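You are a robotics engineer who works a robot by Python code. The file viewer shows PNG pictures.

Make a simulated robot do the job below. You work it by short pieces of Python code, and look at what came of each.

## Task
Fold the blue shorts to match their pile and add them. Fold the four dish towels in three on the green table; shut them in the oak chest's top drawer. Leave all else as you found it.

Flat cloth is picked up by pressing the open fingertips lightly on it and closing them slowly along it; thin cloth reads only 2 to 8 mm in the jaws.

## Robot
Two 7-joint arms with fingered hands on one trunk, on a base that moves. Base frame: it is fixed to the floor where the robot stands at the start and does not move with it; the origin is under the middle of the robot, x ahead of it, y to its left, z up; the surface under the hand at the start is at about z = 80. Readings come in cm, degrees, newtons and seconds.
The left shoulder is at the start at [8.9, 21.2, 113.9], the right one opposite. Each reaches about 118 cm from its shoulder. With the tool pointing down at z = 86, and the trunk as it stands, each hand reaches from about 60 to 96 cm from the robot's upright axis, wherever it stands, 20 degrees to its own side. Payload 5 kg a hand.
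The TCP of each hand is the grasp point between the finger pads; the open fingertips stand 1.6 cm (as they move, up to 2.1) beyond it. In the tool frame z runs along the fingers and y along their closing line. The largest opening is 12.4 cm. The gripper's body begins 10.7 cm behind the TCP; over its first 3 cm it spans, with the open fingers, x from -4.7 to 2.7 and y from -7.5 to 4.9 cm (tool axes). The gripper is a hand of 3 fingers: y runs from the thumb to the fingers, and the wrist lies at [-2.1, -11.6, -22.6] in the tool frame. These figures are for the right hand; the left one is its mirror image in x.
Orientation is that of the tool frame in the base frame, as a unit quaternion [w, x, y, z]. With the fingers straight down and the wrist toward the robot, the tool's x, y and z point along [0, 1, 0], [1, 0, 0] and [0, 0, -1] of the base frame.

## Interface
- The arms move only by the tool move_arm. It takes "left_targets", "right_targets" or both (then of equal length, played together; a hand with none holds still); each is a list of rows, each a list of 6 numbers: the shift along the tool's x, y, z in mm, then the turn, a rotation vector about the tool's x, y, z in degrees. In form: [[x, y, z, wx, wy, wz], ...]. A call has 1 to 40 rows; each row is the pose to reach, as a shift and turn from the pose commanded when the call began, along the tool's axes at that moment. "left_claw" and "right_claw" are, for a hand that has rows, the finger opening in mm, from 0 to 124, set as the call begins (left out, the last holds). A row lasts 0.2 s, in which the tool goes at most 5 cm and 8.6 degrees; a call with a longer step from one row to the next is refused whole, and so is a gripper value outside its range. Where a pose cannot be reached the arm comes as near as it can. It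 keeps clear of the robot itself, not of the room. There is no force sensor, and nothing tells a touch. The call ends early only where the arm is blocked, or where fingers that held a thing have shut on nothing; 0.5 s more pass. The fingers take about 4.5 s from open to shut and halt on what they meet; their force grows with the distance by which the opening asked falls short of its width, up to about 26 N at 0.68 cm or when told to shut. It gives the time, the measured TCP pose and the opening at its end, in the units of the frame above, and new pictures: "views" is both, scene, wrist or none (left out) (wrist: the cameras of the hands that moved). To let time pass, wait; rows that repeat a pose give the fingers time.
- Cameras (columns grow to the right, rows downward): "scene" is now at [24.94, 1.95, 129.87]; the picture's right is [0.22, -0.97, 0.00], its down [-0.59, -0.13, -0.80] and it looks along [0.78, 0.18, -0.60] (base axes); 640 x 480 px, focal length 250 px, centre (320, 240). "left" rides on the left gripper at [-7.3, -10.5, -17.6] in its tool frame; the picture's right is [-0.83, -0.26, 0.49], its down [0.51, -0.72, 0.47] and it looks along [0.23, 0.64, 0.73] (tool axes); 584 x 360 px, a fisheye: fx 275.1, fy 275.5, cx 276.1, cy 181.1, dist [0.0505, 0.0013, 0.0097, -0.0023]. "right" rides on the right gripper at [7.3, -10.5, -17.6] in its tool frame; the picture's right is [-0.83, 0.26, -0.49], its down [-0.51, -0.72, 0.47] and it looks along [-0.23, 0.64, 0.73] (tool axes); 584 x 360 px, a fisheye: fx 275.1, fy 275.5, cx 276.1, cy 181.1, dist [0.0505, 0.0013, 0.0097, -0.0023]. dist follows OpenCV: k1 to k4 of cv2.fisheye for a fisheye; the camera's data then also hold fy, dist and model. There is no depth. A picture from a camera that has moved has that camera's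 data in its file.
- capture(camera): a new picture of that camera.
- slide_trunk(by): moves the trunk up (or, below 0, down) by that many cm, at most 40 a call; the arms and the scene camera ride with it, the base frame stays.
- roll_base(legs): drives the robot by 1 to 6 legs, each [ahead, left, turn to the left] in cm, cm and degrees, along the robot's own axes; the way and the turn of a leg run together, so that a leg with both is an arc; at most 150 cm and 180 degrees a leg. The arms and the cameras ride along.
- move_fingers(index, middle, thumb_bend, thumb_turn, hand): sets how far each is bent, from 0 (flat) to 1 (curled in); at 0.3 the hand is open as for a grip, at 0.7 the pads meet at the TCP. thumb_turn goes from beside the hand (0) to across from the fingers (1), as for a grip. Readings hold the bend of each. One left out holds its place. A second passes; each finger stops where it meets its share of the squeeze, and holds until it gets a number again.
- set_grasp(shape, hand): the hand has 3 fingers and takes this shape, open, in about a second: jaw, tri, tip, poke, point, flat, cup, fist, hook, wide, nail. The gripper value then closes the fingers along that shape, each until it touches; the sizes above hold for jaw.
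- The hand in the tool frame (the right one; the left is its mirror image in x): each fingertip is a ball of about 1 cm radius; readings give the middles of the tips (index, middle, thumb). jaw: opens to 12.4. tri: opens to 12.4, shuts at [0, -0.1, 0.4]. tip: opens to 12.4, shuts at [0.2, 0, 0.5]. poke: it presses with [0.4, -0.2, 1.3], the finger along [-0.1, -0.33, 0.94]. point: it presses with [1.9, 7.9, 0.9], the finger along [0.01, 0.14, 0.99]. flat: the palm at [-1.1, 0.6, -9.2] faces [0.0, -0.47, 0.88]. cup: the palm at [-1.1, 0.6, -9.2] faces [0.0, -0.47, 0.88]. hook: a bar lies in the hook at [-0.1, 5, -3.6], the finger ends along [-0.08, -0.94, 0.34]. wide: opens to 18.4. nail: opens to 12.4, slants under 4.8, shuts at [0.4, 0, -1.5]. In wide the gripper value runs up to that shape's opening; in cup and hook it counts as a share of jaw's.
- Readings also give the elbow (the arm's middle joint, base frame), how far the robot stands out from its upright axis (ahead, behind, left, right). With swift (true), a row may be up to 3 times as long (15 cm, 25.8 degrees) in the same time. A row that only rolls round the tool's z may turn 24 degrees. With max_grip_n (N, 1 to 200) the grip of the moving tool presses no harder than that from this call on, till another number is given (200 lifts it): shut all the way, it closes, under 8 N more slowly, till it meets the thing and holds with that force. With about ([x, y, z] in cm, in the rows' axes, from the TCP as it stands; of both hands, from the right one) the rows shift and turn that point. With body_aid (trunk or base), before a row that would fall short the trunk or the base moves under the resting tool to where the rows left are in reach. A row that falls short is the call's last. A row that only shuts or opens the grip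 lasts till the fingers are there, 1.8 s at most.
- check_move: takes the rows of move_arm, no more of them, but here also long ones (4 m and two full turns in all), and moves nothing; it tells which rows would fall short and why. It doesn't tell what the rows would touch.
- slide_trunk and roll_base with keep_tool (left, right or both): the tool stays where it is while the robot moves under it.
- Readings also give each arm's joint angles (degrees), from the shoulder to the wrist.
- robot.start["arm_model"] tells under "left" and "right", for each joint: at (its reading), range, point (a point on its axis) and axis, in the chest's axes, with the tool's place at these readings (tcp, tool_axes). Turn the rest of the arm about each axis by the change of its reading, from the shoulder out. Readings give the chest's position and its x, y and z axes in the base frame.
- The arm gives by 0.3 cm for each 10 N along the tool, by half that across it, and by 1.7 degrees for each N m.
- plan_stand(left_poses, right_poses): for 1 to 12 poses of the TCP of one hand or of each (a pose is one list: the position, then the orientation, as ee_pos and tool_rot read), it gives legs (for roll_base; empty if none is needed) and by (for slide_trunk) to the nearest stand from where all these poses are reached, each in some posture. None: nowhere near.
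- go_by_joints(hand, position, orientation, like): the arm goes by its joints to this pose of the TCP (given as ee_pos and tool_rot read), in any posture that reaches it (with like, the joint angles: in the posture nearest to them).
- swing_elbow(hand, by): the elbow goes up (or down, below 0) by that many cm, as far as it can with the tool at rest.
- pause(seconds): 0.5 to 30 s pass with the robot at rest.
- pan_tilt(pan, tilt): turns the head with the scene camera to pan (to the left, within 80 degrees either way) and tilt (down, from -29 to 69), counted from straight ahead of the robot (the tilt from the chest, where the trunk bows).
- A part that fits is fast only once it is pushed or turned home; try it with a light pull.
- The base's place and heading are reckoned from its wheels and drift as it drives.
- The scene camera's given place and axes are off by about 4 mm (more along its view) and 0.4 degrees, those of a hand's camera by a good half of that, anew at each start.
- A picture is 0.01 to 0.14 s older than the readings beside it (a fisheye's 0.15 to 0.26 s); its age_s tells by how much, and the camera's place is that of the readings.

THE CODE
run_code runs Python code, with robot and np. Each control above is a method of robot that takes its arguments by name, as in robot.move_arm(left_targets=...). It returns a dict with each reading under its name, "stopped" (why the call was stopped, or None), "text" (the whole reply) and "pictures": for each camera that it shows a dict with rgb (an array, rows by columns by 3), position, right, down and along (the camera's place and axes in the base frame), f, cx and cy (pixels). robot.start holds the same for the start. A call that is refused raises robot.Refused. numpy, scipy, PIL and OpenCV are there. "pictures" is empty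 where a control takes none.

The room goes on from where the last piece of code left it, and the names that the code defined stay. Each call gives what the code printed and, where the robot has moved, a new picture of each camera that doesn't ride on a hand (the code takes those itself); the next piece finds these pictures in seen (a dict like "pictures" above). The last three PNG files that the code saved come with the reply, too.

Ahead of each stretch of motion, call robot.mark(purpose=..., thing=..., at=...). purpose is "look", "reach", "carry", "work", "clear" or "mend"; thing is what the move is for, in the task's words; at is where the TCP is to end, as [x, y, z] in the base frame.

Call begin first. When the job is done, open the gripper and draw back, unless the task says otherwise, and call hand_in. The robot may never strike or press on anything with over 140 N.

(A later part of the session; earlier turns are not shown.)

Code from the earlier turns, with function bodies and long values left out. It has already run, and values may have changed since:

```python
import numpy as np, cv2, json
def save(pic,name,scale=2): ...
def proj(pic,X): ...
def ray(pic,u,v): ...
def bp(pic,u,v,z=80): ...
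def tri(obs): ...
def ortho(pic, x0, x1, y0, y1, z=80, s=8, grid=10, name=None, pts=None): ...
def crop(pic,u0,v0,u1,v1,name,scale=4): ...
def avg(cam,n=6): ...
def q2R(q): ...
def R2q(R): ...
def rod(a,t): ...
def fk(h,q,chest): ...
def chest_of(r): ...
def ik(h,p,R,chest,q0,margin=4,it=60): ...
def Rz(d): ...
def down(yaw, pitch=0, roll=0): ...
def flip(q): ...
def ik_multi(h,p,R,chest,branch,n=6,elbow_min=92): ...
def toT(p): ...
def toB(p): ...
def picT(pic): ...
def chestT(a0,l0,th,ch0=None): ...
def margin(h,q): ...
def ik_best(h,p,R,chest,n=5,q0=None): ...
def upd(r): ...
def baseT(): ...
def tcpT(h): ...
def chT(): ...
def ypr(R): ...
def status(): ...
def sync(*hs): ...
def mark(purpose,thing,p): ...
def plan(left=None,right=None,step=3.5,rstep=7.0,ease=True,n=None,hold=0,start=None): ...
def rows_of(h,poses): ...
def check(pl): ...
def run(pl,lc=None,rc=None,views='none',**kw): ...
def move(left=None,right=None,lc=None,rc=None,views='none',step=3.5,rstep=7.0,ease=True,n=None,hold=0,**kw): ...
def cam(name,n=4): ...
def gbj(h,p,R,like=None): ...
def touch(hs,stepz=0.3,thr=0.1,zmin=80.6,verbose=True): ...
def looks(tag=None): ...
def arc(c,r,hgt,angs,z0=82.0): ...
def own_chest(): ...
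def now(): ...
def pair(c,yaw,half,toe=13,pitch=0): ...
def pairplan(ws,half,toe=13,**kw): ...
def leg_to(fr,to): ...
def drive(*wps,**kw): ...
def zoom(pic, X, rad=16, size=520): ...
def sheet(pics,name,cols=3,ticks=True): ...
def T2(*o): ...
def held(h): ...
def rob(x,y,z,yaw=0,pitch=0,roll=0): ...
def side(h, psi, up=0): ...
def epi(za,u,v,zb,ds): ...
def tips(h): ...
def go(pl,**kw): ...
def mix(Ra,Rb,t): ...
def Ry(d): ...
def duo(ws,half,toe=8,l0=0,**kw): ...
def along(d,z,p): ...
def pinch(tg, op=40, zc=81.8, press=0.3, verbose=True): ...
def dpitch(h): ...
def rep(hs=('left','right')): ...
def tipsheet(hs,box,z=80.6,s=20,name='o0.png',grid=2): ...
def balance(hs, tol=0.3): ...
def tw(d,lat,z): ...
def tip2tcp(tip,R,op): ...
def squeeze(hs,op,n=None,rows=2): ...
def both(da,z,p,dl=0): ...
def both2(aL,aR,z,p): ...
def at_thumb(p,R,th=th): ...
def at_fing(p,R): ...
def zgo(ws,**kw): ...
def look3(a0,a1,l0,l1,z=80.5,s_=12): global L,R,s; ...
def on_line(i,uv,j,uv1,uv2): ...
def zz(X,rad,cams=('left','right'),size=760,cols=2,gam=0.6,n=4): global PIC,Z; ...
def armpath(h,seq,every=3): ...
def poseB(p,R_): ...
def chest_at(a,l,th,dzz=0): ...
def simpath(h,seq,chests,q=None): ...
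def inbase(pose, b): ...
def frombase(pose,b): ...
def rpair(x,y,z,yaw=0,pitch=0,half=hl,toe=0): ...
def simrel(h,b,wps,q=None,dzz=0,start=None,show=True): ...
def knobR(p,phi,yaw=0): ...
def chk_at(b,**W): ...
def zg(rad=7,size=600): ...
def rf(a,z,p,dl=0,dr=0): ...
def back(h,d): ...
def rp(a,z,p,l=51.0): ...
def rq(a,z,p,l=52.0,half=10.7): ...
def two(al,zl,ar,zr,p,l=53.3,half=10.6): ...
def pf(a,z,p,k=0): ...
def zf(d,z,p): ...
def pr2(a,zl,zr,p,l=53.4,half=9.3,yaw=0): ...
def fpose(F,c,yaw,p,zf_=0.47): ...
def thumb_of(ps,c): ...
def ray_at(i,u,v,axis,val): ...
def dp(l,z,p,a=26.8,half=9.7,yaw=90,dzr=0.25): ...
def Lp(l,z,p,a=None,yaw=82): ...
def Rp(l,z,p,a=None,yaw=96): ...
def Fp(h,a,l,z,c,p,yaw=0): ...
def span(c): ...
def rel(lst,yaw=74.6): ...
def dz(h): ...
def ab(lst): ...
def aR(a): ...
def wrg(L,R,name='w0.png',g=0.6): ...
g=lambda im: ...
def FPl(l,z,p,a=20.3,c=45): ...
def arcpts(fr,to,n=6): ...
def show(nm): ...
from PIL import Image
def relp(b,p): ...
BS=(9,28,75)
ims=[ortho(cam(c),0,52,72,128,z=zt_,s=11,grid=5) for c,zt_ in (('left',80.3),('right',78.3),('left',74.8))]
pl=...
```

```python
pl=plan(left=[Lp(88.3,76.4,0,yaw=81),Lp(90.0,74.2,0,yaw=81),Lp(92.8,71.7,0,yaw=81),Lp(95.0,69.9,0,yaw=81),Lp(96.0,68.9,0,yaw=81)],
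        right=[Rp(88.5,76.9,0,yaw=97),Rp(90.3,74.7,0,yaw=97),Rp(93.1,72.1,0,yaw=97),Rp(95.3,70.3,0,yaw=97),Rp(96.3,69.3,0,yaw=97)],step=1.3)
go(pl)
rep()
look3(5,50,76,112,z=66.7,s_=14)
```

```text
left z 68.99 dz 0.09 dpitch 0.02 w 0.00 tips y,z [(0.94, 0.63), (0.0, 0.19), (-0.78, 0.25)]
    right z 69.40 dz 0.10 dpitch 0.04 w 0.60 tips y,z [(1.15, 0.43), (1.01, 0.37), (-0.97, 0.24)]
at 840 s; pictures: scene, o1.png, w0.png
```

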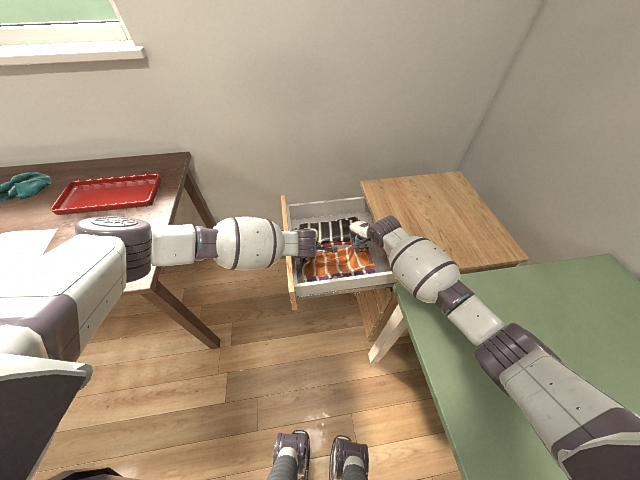

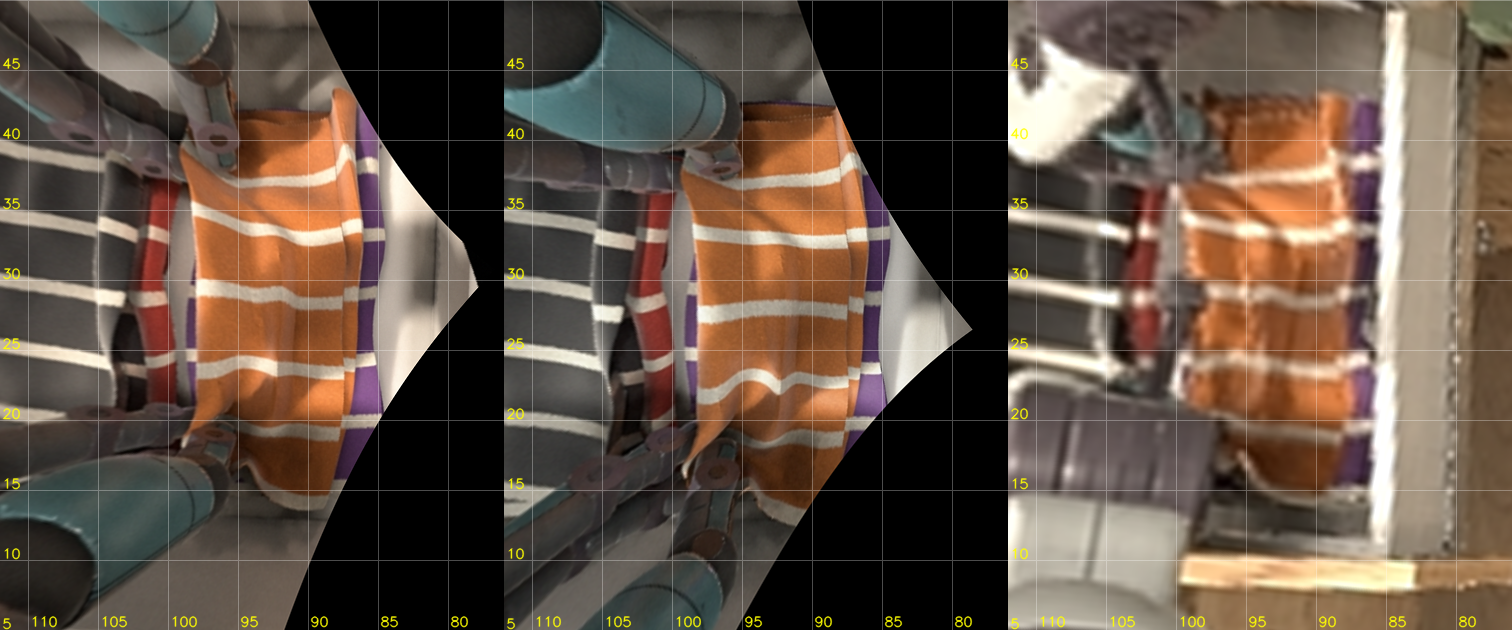

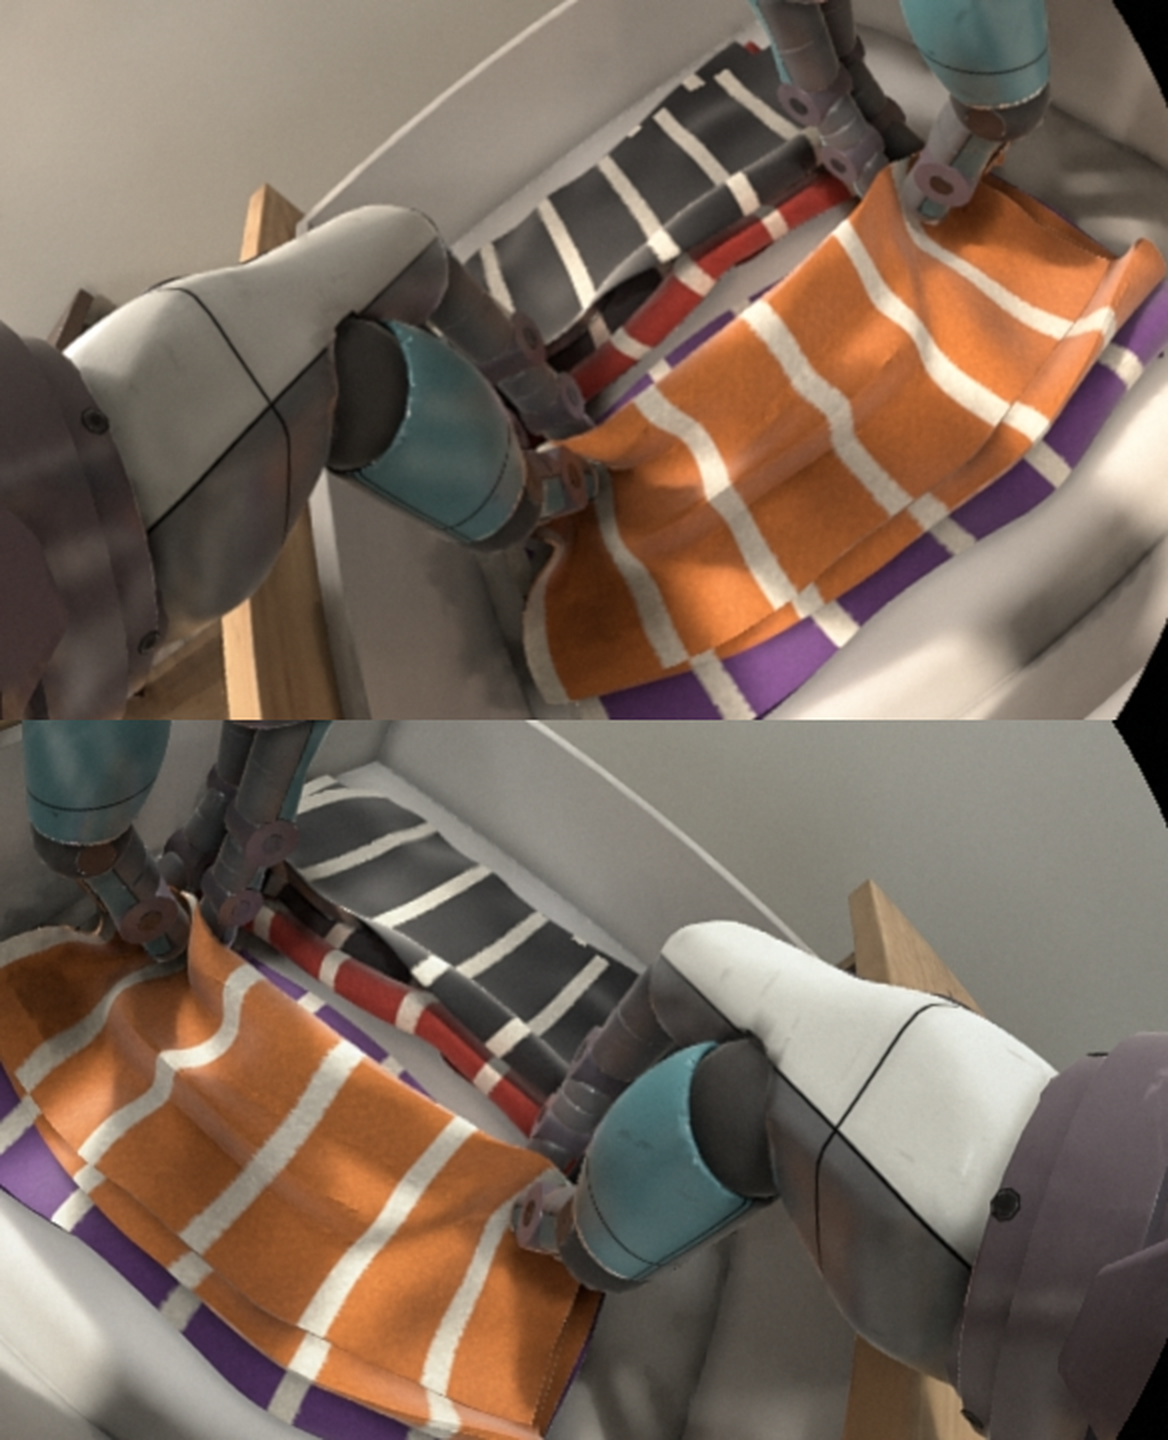

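```python
pl=plan(left=[Lp(97.6,68.4,3,a=18.7,yaw=81)],right=[Rp(97.6,68.8,3,a=37.9,yaw=97)],step=0.7)
go(pl)
rep()
mark('clear','orange dish towel',(18.7,97.9,68.5))
pl=plan(left=[Lp(98.0,68.5,8,a=18.7,yaw=81)],right=[Rp(98.0,68.9,8,a=37.9,yaw=97)],n=4,hold=1)
go(pl,lc=26,rc=26)
rep(); print(tips('left')); print(tips('right'))
look3(5,50,76,112,z=66.7,s_=14)
```

```text
left z 68.52 dz 0.12 dpitch -0.13 w 0.00 tips y,z [(0.94, 0.63), (0.0, 0.19), (-0.78, 0.25)]
    right z 68.96 dz 0.16 dpitch -0.08 w 0.62 tips y,z [(1.15, 0.43), (1.01, 0.37), (-0.97, 0.24)]
    left z 68.62 dz 0.12 dpitch 0.04 w 2.66 tips y,z [(2.33, 0.48), (2.31, 0.49), (-2.42, 0.4)]
    right z 69.00 dz 0.10 dpitch -0.24 w 2.66 tips y,z [(2.26, 0.47), (2.36, 0.32), (-2.4, 0.42)]
[[ 19.79817397 100.24769549  68.47163552]
 [ 17.4558259  100.60900649  68.45551463]
 [ 18.32353873  95.71073499  67.88576833]]
[[ 36.84275781 100.23776721  68.84255493]
 [ 39.22641259 100.60594839  68.99497705]
 [ 38.15104364  95.73836439  68.25992087]]
at 843 s; pictures: scene, o1.png, w0.png
```

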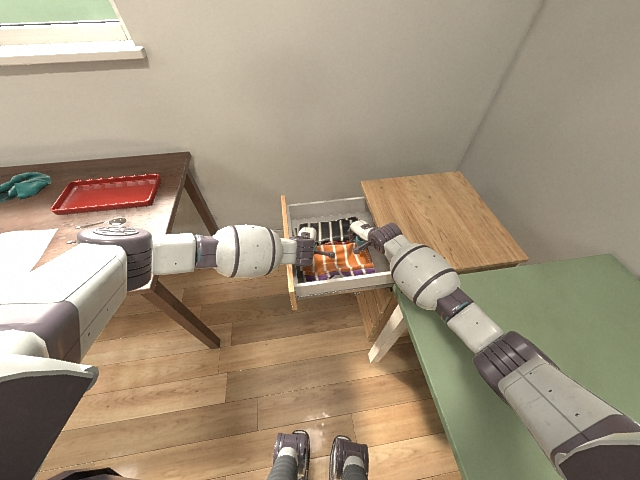

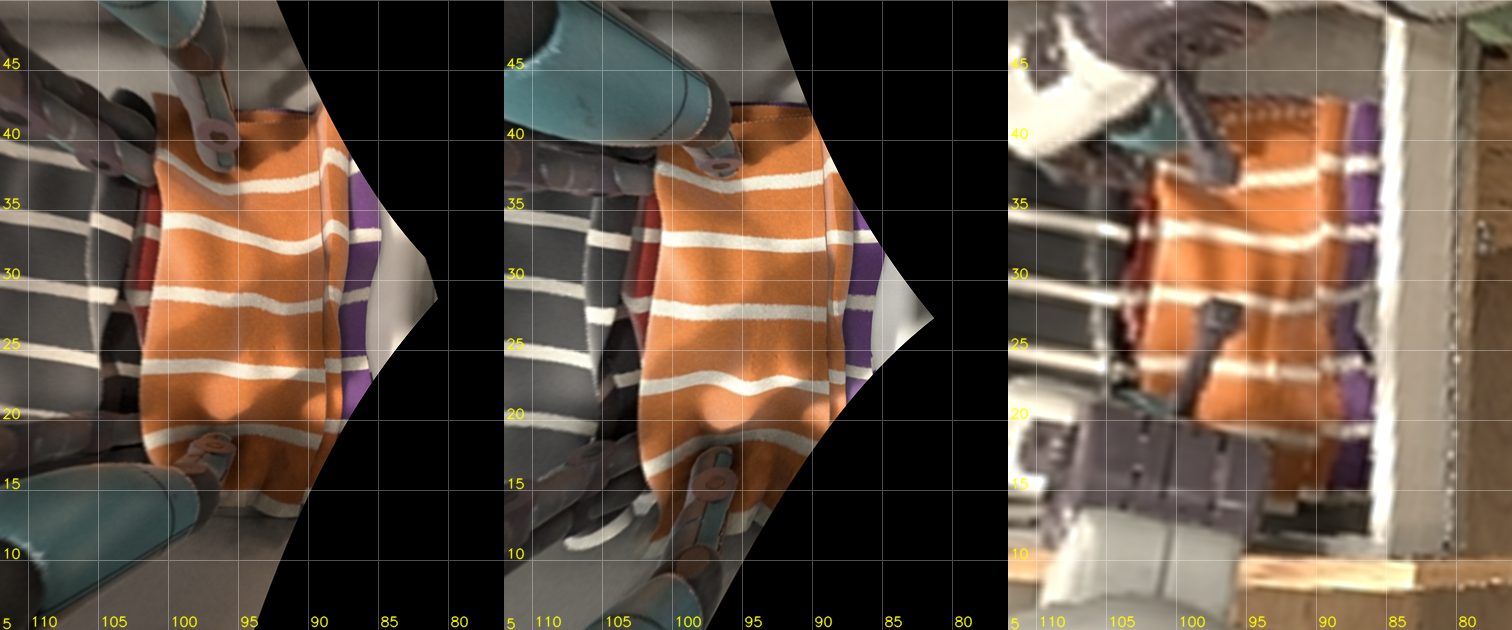

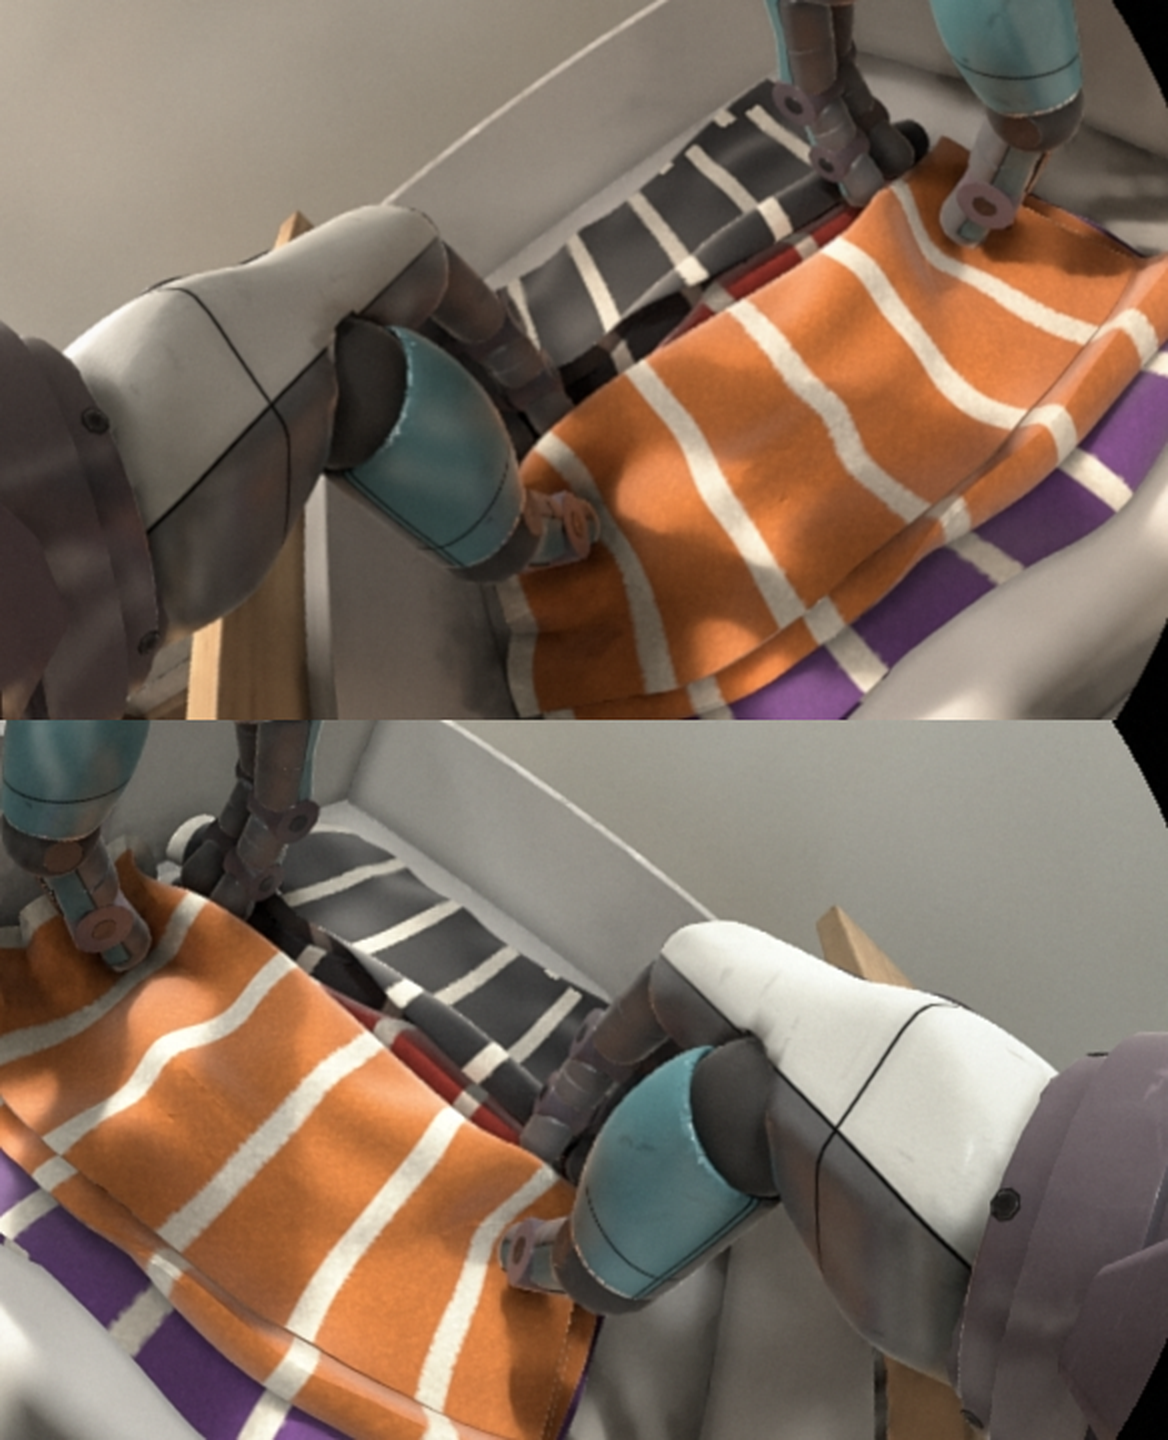

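```python
pl=plan(left=[Lp(99.2,69.0,11,a=18.8,yaw=81),Lp(100.2,70.3,10,a=18.9,yaw=81),Lp(100.0,73.0,6,a=19.0,yaw=81)],
        right=[Rp(99.0,69.4,10,a=37.8,yaw=97),Rp(100.0,70.7,9,a=37.7,yaw=97),Rp(99.8,73.4,6,a=37.7,yaw=97)],step=0.9)
go(pl,lc=34,rc=34)
rep()
look3(5,50,80,118,z=66.9,s_=14)
```

```text
left z 73.09 dz 0.09 dpitch -0.15 w 3.26 tips y,z [(2.64, 0.45), (2.77, 0.58), (-2.79, 0.46)]
    right z 73.43 dz 0.03 dpitch 0.14 w 3.35 tips y,z [(2.71, 0.5), (2.76, 0.51), (-2.81, 0.38)]
at 845 s; pictures: scene, o1.png, w0.png
```

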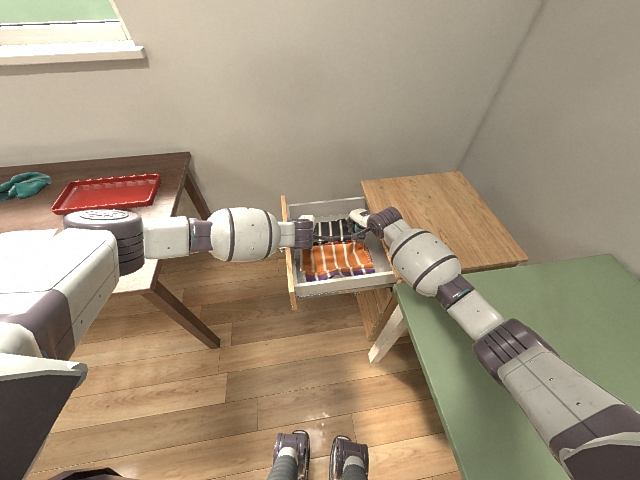

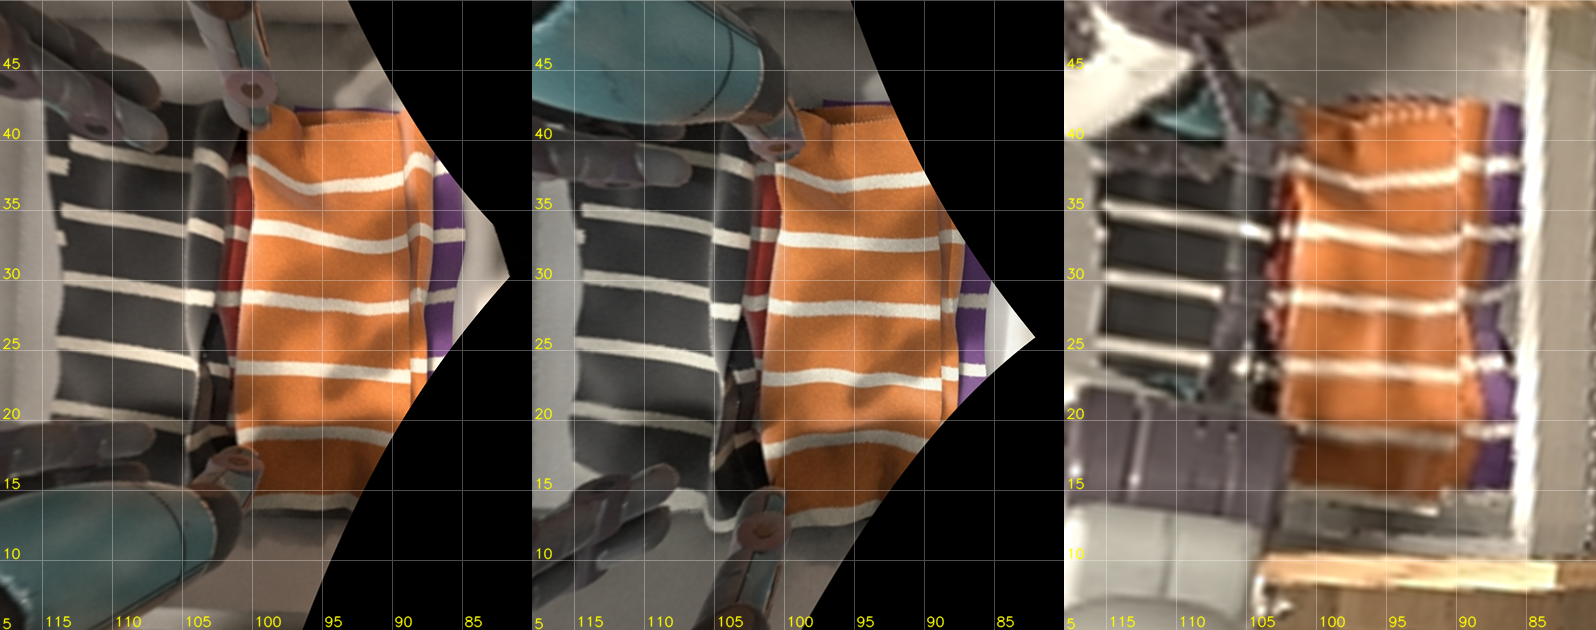

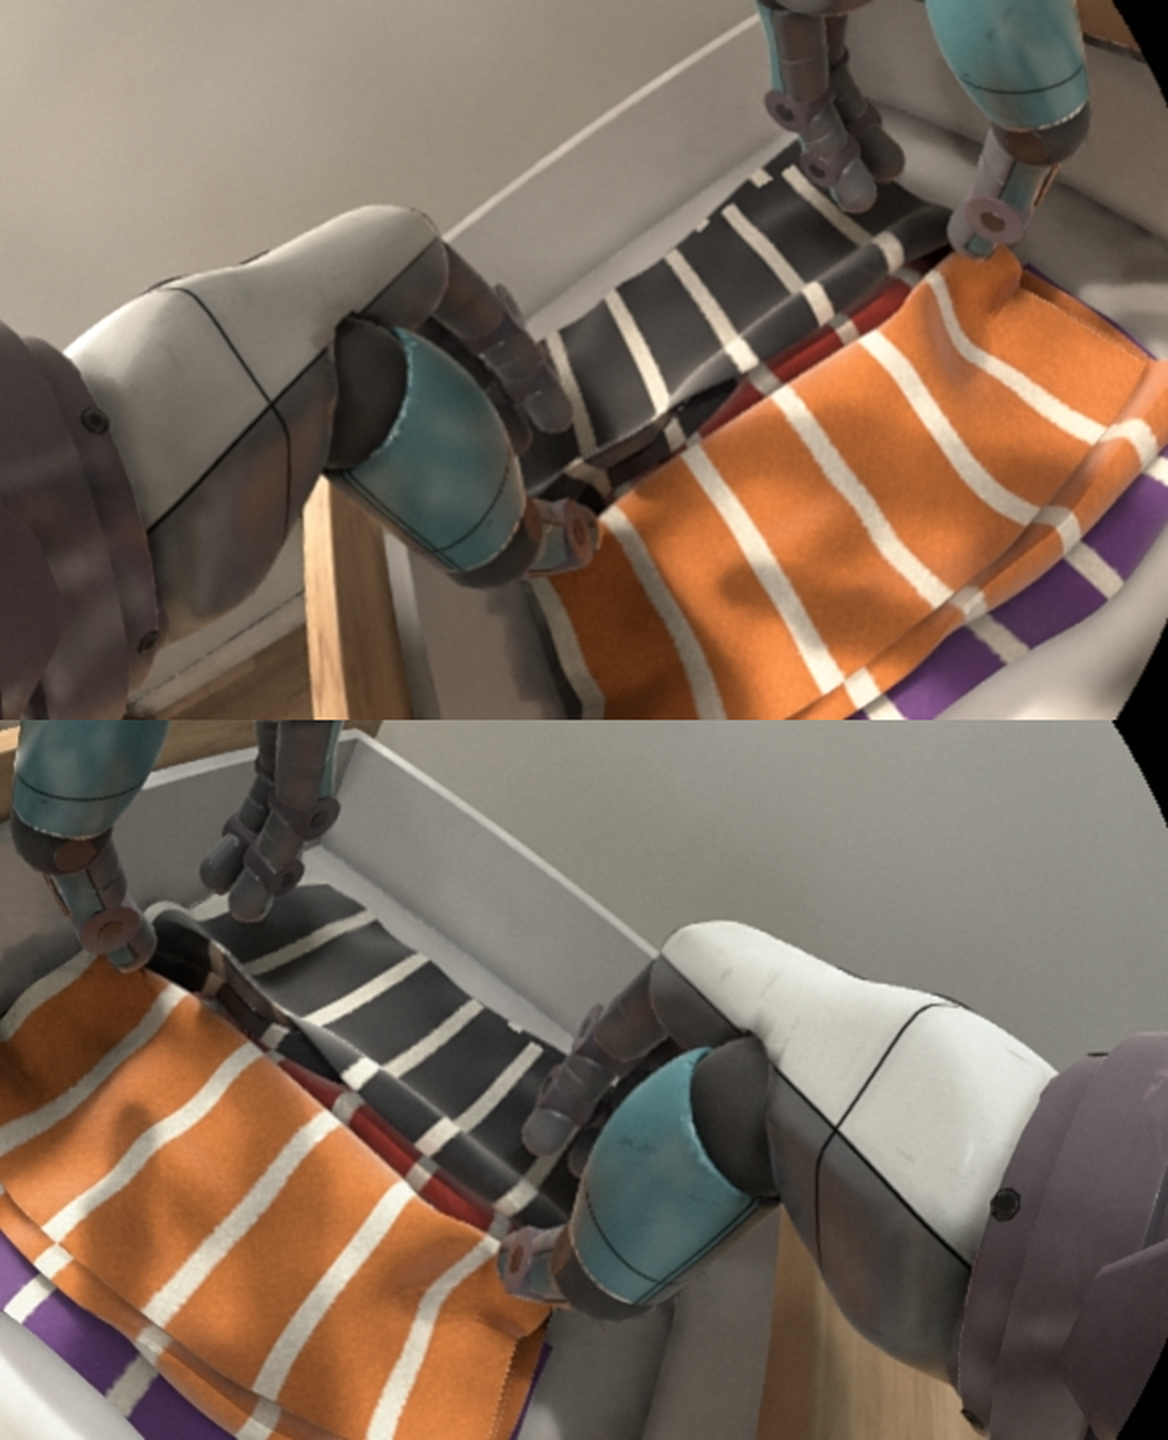

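```python
print('far fold s1..s5'); ab([((610,511),(186,993)),((692,449),(256,1048)),((782,390),(333,1119)),((872,336),(413,1187)),((935,277),(499,1241))])
print('flap edge s2,s3,s4'); ab([((833,688),(45,1232)),((942,600),(148,1318)),((1027,518),(264,1392))])
print('near fold s3,s4'); ab([((977,612),(146,1350)),((1070,535),(256,1425))])
print('purple near edge'); ab([((1016,657),(112,1402))])
print('black ridge'); ab([((742,352),(362,1075)),((818,295),(436,1133)),((892,245),(516,1198))])
zz([np.array([40,99,67.5])]*2+[np.array([17,102,67.5])]*2,8,cams=('left','right','left','right'),size=640)
```

```text
far fold s1..s5
[ 19.3 100.   68.7] [[-1.2, -1.9], [-1.4, 1.7]]
[23.9 99.9 69.1] [[-1.2, -1.7], [-1.2, 1.6]]
[28.6 99.7 68.7] [[-1.0, -1.3], [-1.0, 1.3]]
[33.1 98.9 69. ] [[-2.0, -2.7], [-2.1, 2.7]]
[37.7 99.3 68.5] [[-2.0, -2.7], [-2.0, 2.7]]
flap edge s2,s3,s4
[23.1 88.6 68.9] [[-0.2, -0.2], [-0.1, 0.2]]
[27.8 88.7 68.5] [[0.3, 0.4], [0.3, -0.4]]
[32.6 89.1 67. ] [[-0.1, -0.1], [-0.1, 0.2]]
near fold s3,s4
[28.5 87.7 68.7] [[-0.5, -0.6], [-0.4, 0.6]]
[32.9 87.6 68.1] [[-1.8, -2.1], [-1.6, 2.3]]
purple near edge
[28.5 85.7 68.6] [[-0.0, -0.0], [-0.0, 0.0]]
black ridge
[ 28.3 102.1  69.3] [[-0.7, -0.9], [-0.7, 1.0]]
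[ 32.6 101.6  69.8] [[-0.7, -0.9], [-0.6, 0.9]]
[ 37.5 101.7  69.1] [[-0.8, -1.1], [-0.8, 1.1]]
at 845 s; pictures: z.png
```

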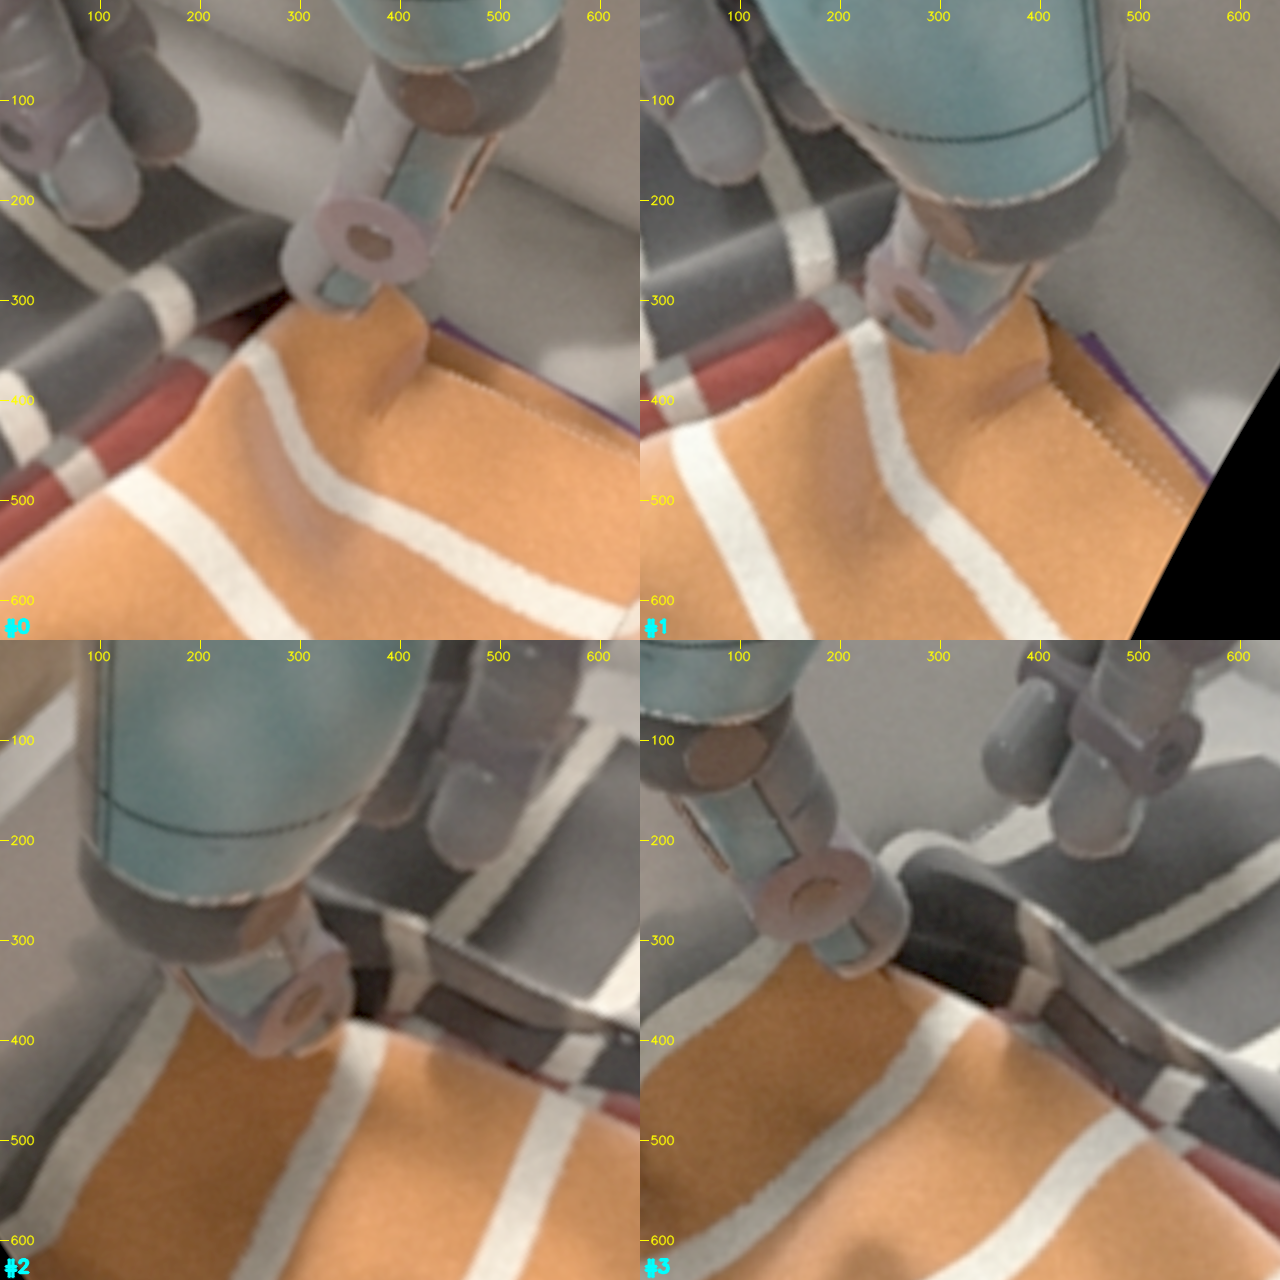

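```python
zz([np.array([22,104,67.5])]*2+[np.array([34,105,67.5])]*2,11,cams=('left','right','left','right'),size=760)
Image.open('z.png').save('z0.png')
S0_=cam('scene',6)
Image.fromarray(zoom(S0_,np.array([28,100,67.]),24,size=1000)['rgb']).save('z1.png')
```

```text
at 845 s; pictures: z.png, z0.png, z1.png
```

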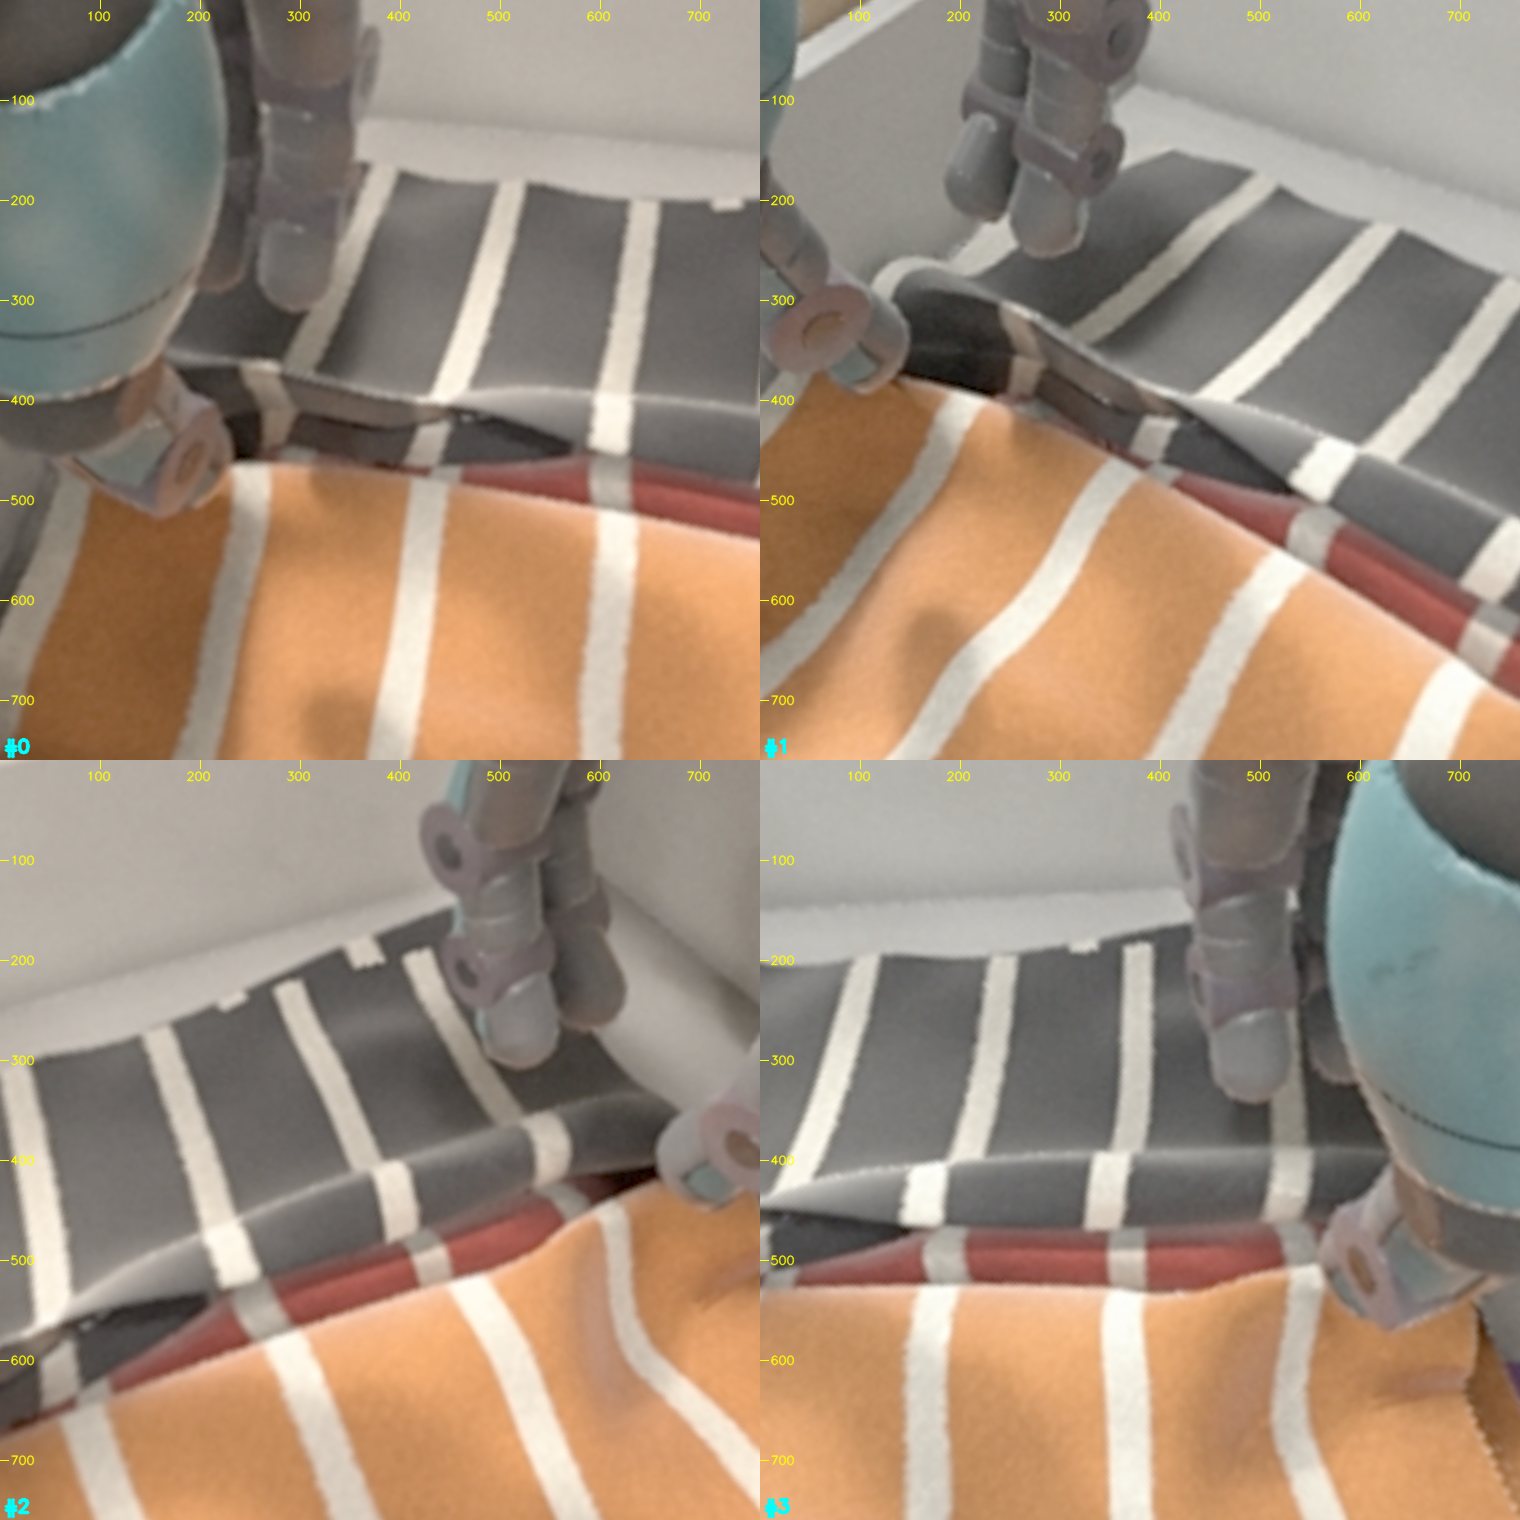

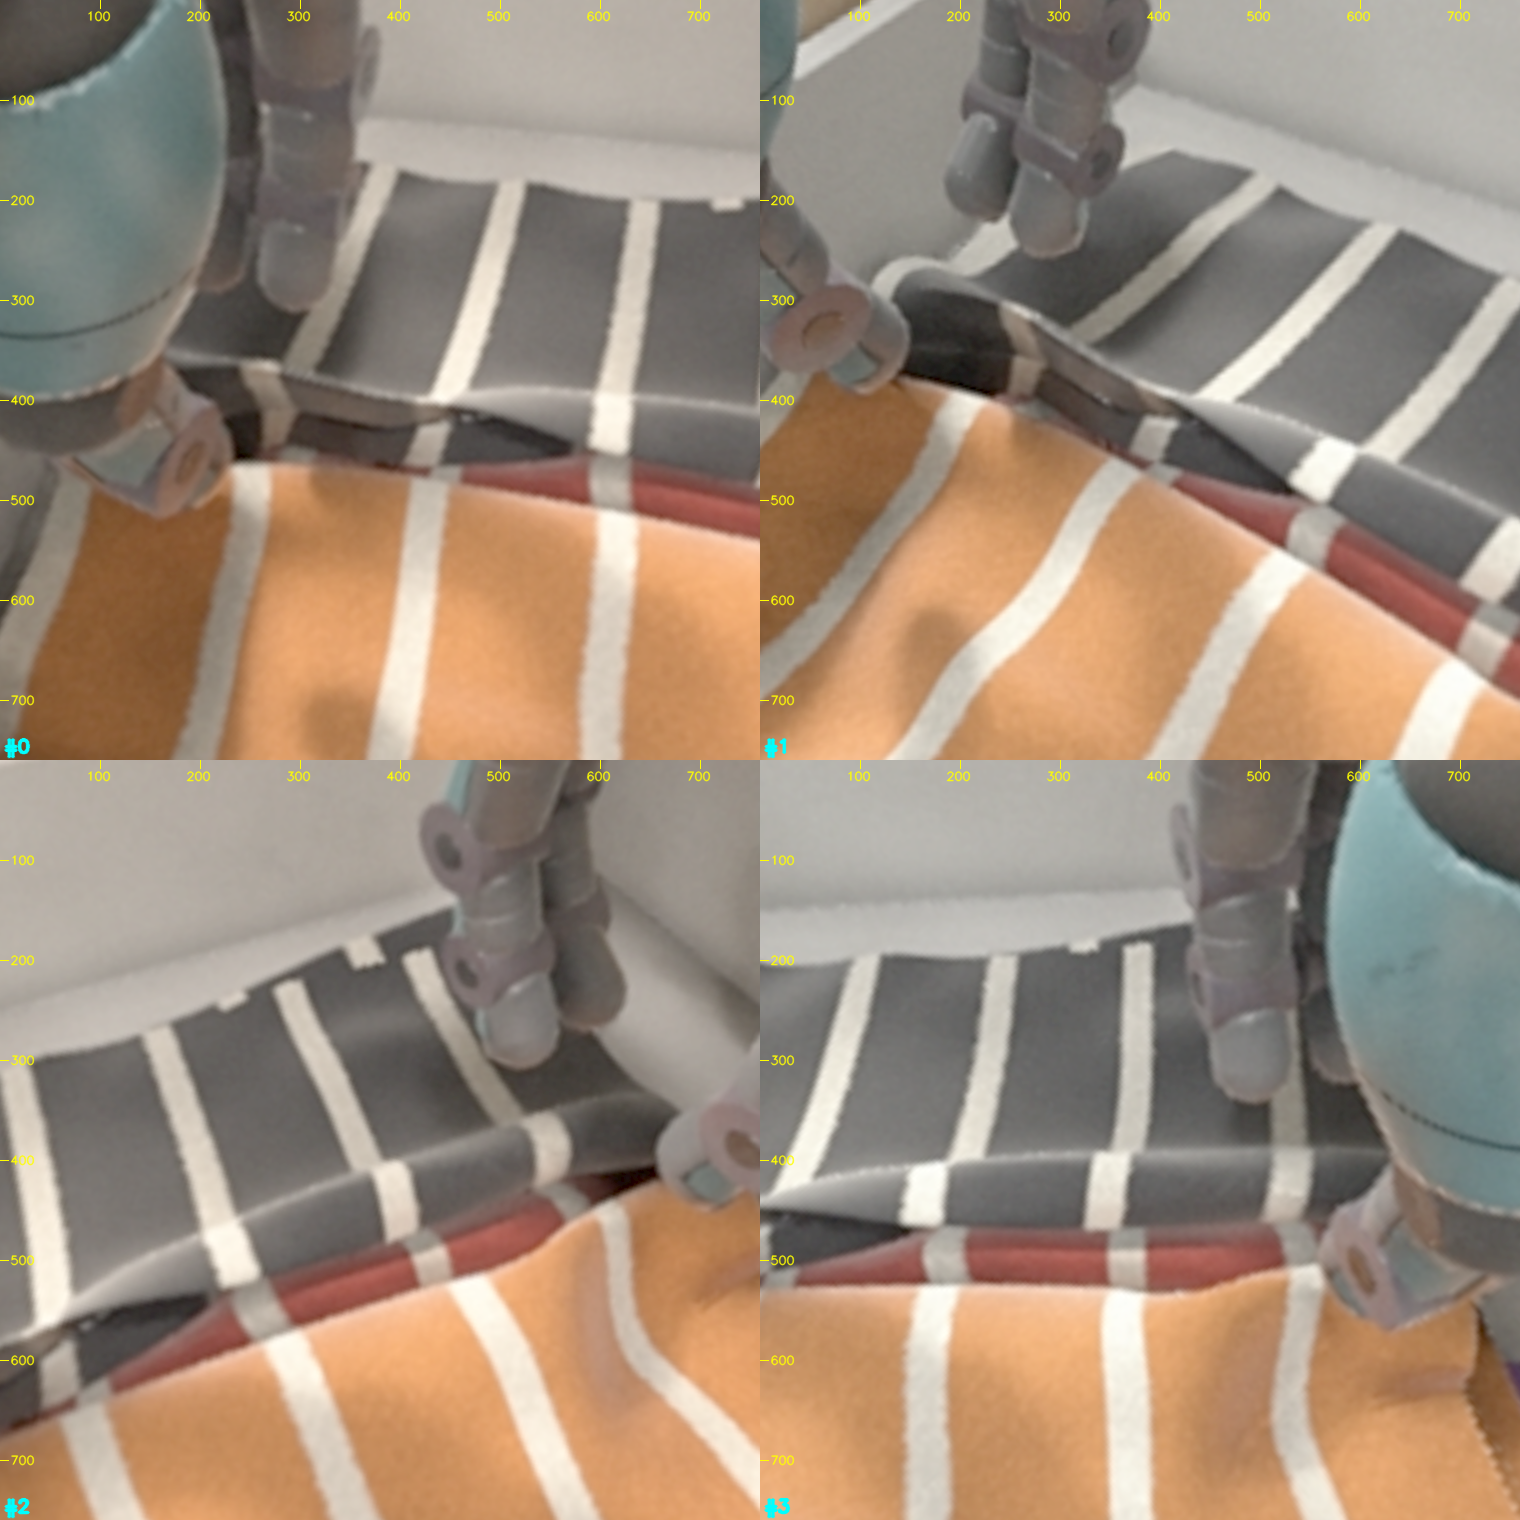

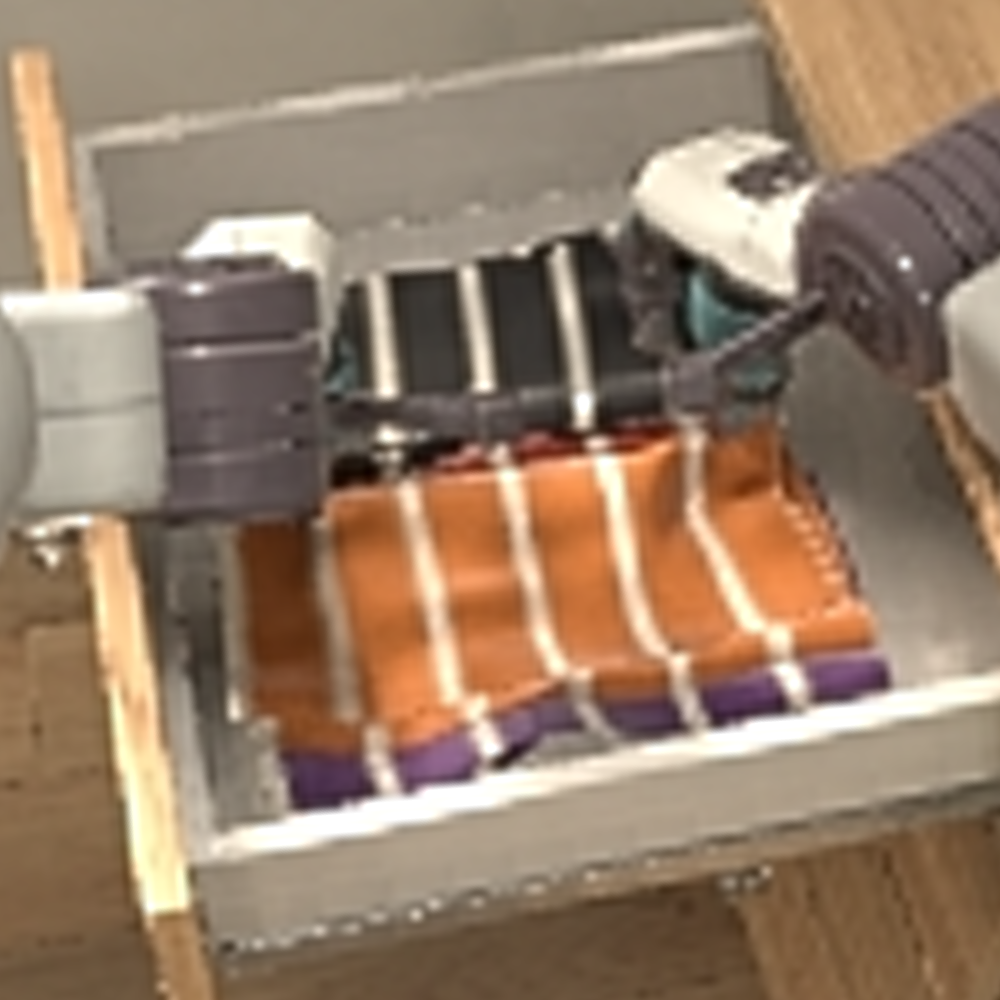

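```python
print(T2((0,258,367),(1,253,308)))
print(T2((0,385,168),(1,505,178)))
print(T2((0,512,183),(1,622,226)))
print(T2((0,445,400),(1,410,400)))
print(T2((2,388,403),(3,350,393)))
print(T2((2,287,222),(3,243,197)))
print(T2((2,417,192),(3,377,184)))
print('red'); print(T2((2,430,520),(3,367,522)))
```

```text
[ 19.1 102.   70.4] [[1.0, -7.9], [-3.2, 7.0]]
[ 19.12029323 102.03853648  70.40264861]
[ 21.  114.4  67.1] [[1.2, -9.2], [-3.6, 8.7]]
[ 20.98231928 114.37304328  67.11614681]
[ 25.5 113.9  67.2] [[1.2, -8.1], [-3.4, 7.9]]
[ 25.53637474 113.90639711  67.21605419]
[ 23.9 102.1  69.5] [[0.4, -3.9], [-1.6, 3.6]]
[ 23.93712296 102.10259441  69.5098871 ]
[ 33.  102.8  69.4] [[-2.6, -6.9], [0.4, 7.3]]
[ 32.97854819 102.83520339  69.42118791]
[ 30.9 103.6  75.6] [[-2.4, -7.4], [0.6, 7.7]]
[ 30.87929955 103.5619052   75.60381366]
[ 33.7 103.   76. ] [[-3.7, -14.7], [0.3, 15.8]]
[ 33.7081727  102.95532224  75.98092881]
red
[ 33.2 100.8  66.5] [[-1.7, -3.9], [0.3, 4.2]]
[ 33.17325403 100.7733554   66.50816959]
at 845 s; pictures: none, as the robot has not moved
```

```python
sync()
mark('work','dish towels (smooth the edges)',(17.8,97.3,68.5))
c_=58
WL=[Fp('left',18.6,105.0,72.5,c_,0,yaw=89),
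    Fp('left',18.2,106.0,71.0,c_,-5,yaw=89),
    Fp('left',18.0,106.2,69.4,c_,-8,yaw=89),
    Fp('left',18.0,105.0,68.4,c_,-11,yaw=89),
    Fp('left',18.0,102.5,68.25,c_,-12,yaw=89),
    Fp('left',18.0,101.2,67.7,c_,-12,yaw=89),
    Fp('left',18.0,101.0,67.15,c_,-12,yaw=89)]
WR=[Fp('right',37.4,104.4,71.6,c_,9,yaw=89),
    Fp('right',37.6,105.2,69.7,c_,10,yaw=89),
    Fp('right',37.6,106.8,69.0,c_,10,yaw=89),
    Fp('right',37.2,105.6,68.9,c_,-8,yaw=89),
    Fp('right',37.0,103.2,68.7,c_,-12,yaw=89),
    Fp('right',37.0,101.9,68.15,c_,-12,yaw=89),
    Fp('right',37.0,101.7,67.6,c_,-12,yaw=89)]
for a1,b1 in zip(WL,WR): print(np.round(a1[0],1),np.round(thumb_of(a1,c_),1),np.round(b1[0],1),np.round(thumb_of(b1,c_),1))
pl=plan(left=WL,right=WR,step=1.0,rstep=5,hold=2)
print(len(pl['left'])); print(check(pl)[:400])
```

```text
[ 18.  101.1  73. ] [17.4 97.3 72.6] [ 37.9 100.5  71.5] [38.3 96.7 70.4]
[ 17.6 102.2  71.8] [17.  98.3 71.8] [ 38.1 101.3  69.5] [38.5 97.5 68.4]
[ 17.4 102.4  70.4] [16.8 98.6 70.6] [ 38.1 102.9  68.8] [38.5 99.1 67.7]
[ 17.4 101.3  69.6] [16.8 97.4 70. ] [ 37.7 101.8  69.9] [38.1 97.9 70.1]
[17.4 98.8 69.5] [16.8 95.  69.9] [37.5 99.5 70. ] [37.9 95.6 70.4]
[17.4 97.5 69. ] [16.8 93.7 69.4] [37.5 98.2 69.4] [37.9 94.3 69.8]
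[17.4 97.3 68.4] [16.8 93.5 68.8] [37.5 98.  68.9] [37.9 94.1 69.3]
19
every row is in reach
left fingertips at the last pose, as now bent (base frame): [[-8.3, 101.1, 67.3], [-10.6, 100.8, 67.3], [-8.5, 95.6, 68.6]]
right fingertips at the last pose, as now bent (base frame): [[8.5, 106.4, 67.8], [10.7, 107.3, 67.8], [11.3, 101.7, 69.1]]
at 845 s; pictures: scene
```

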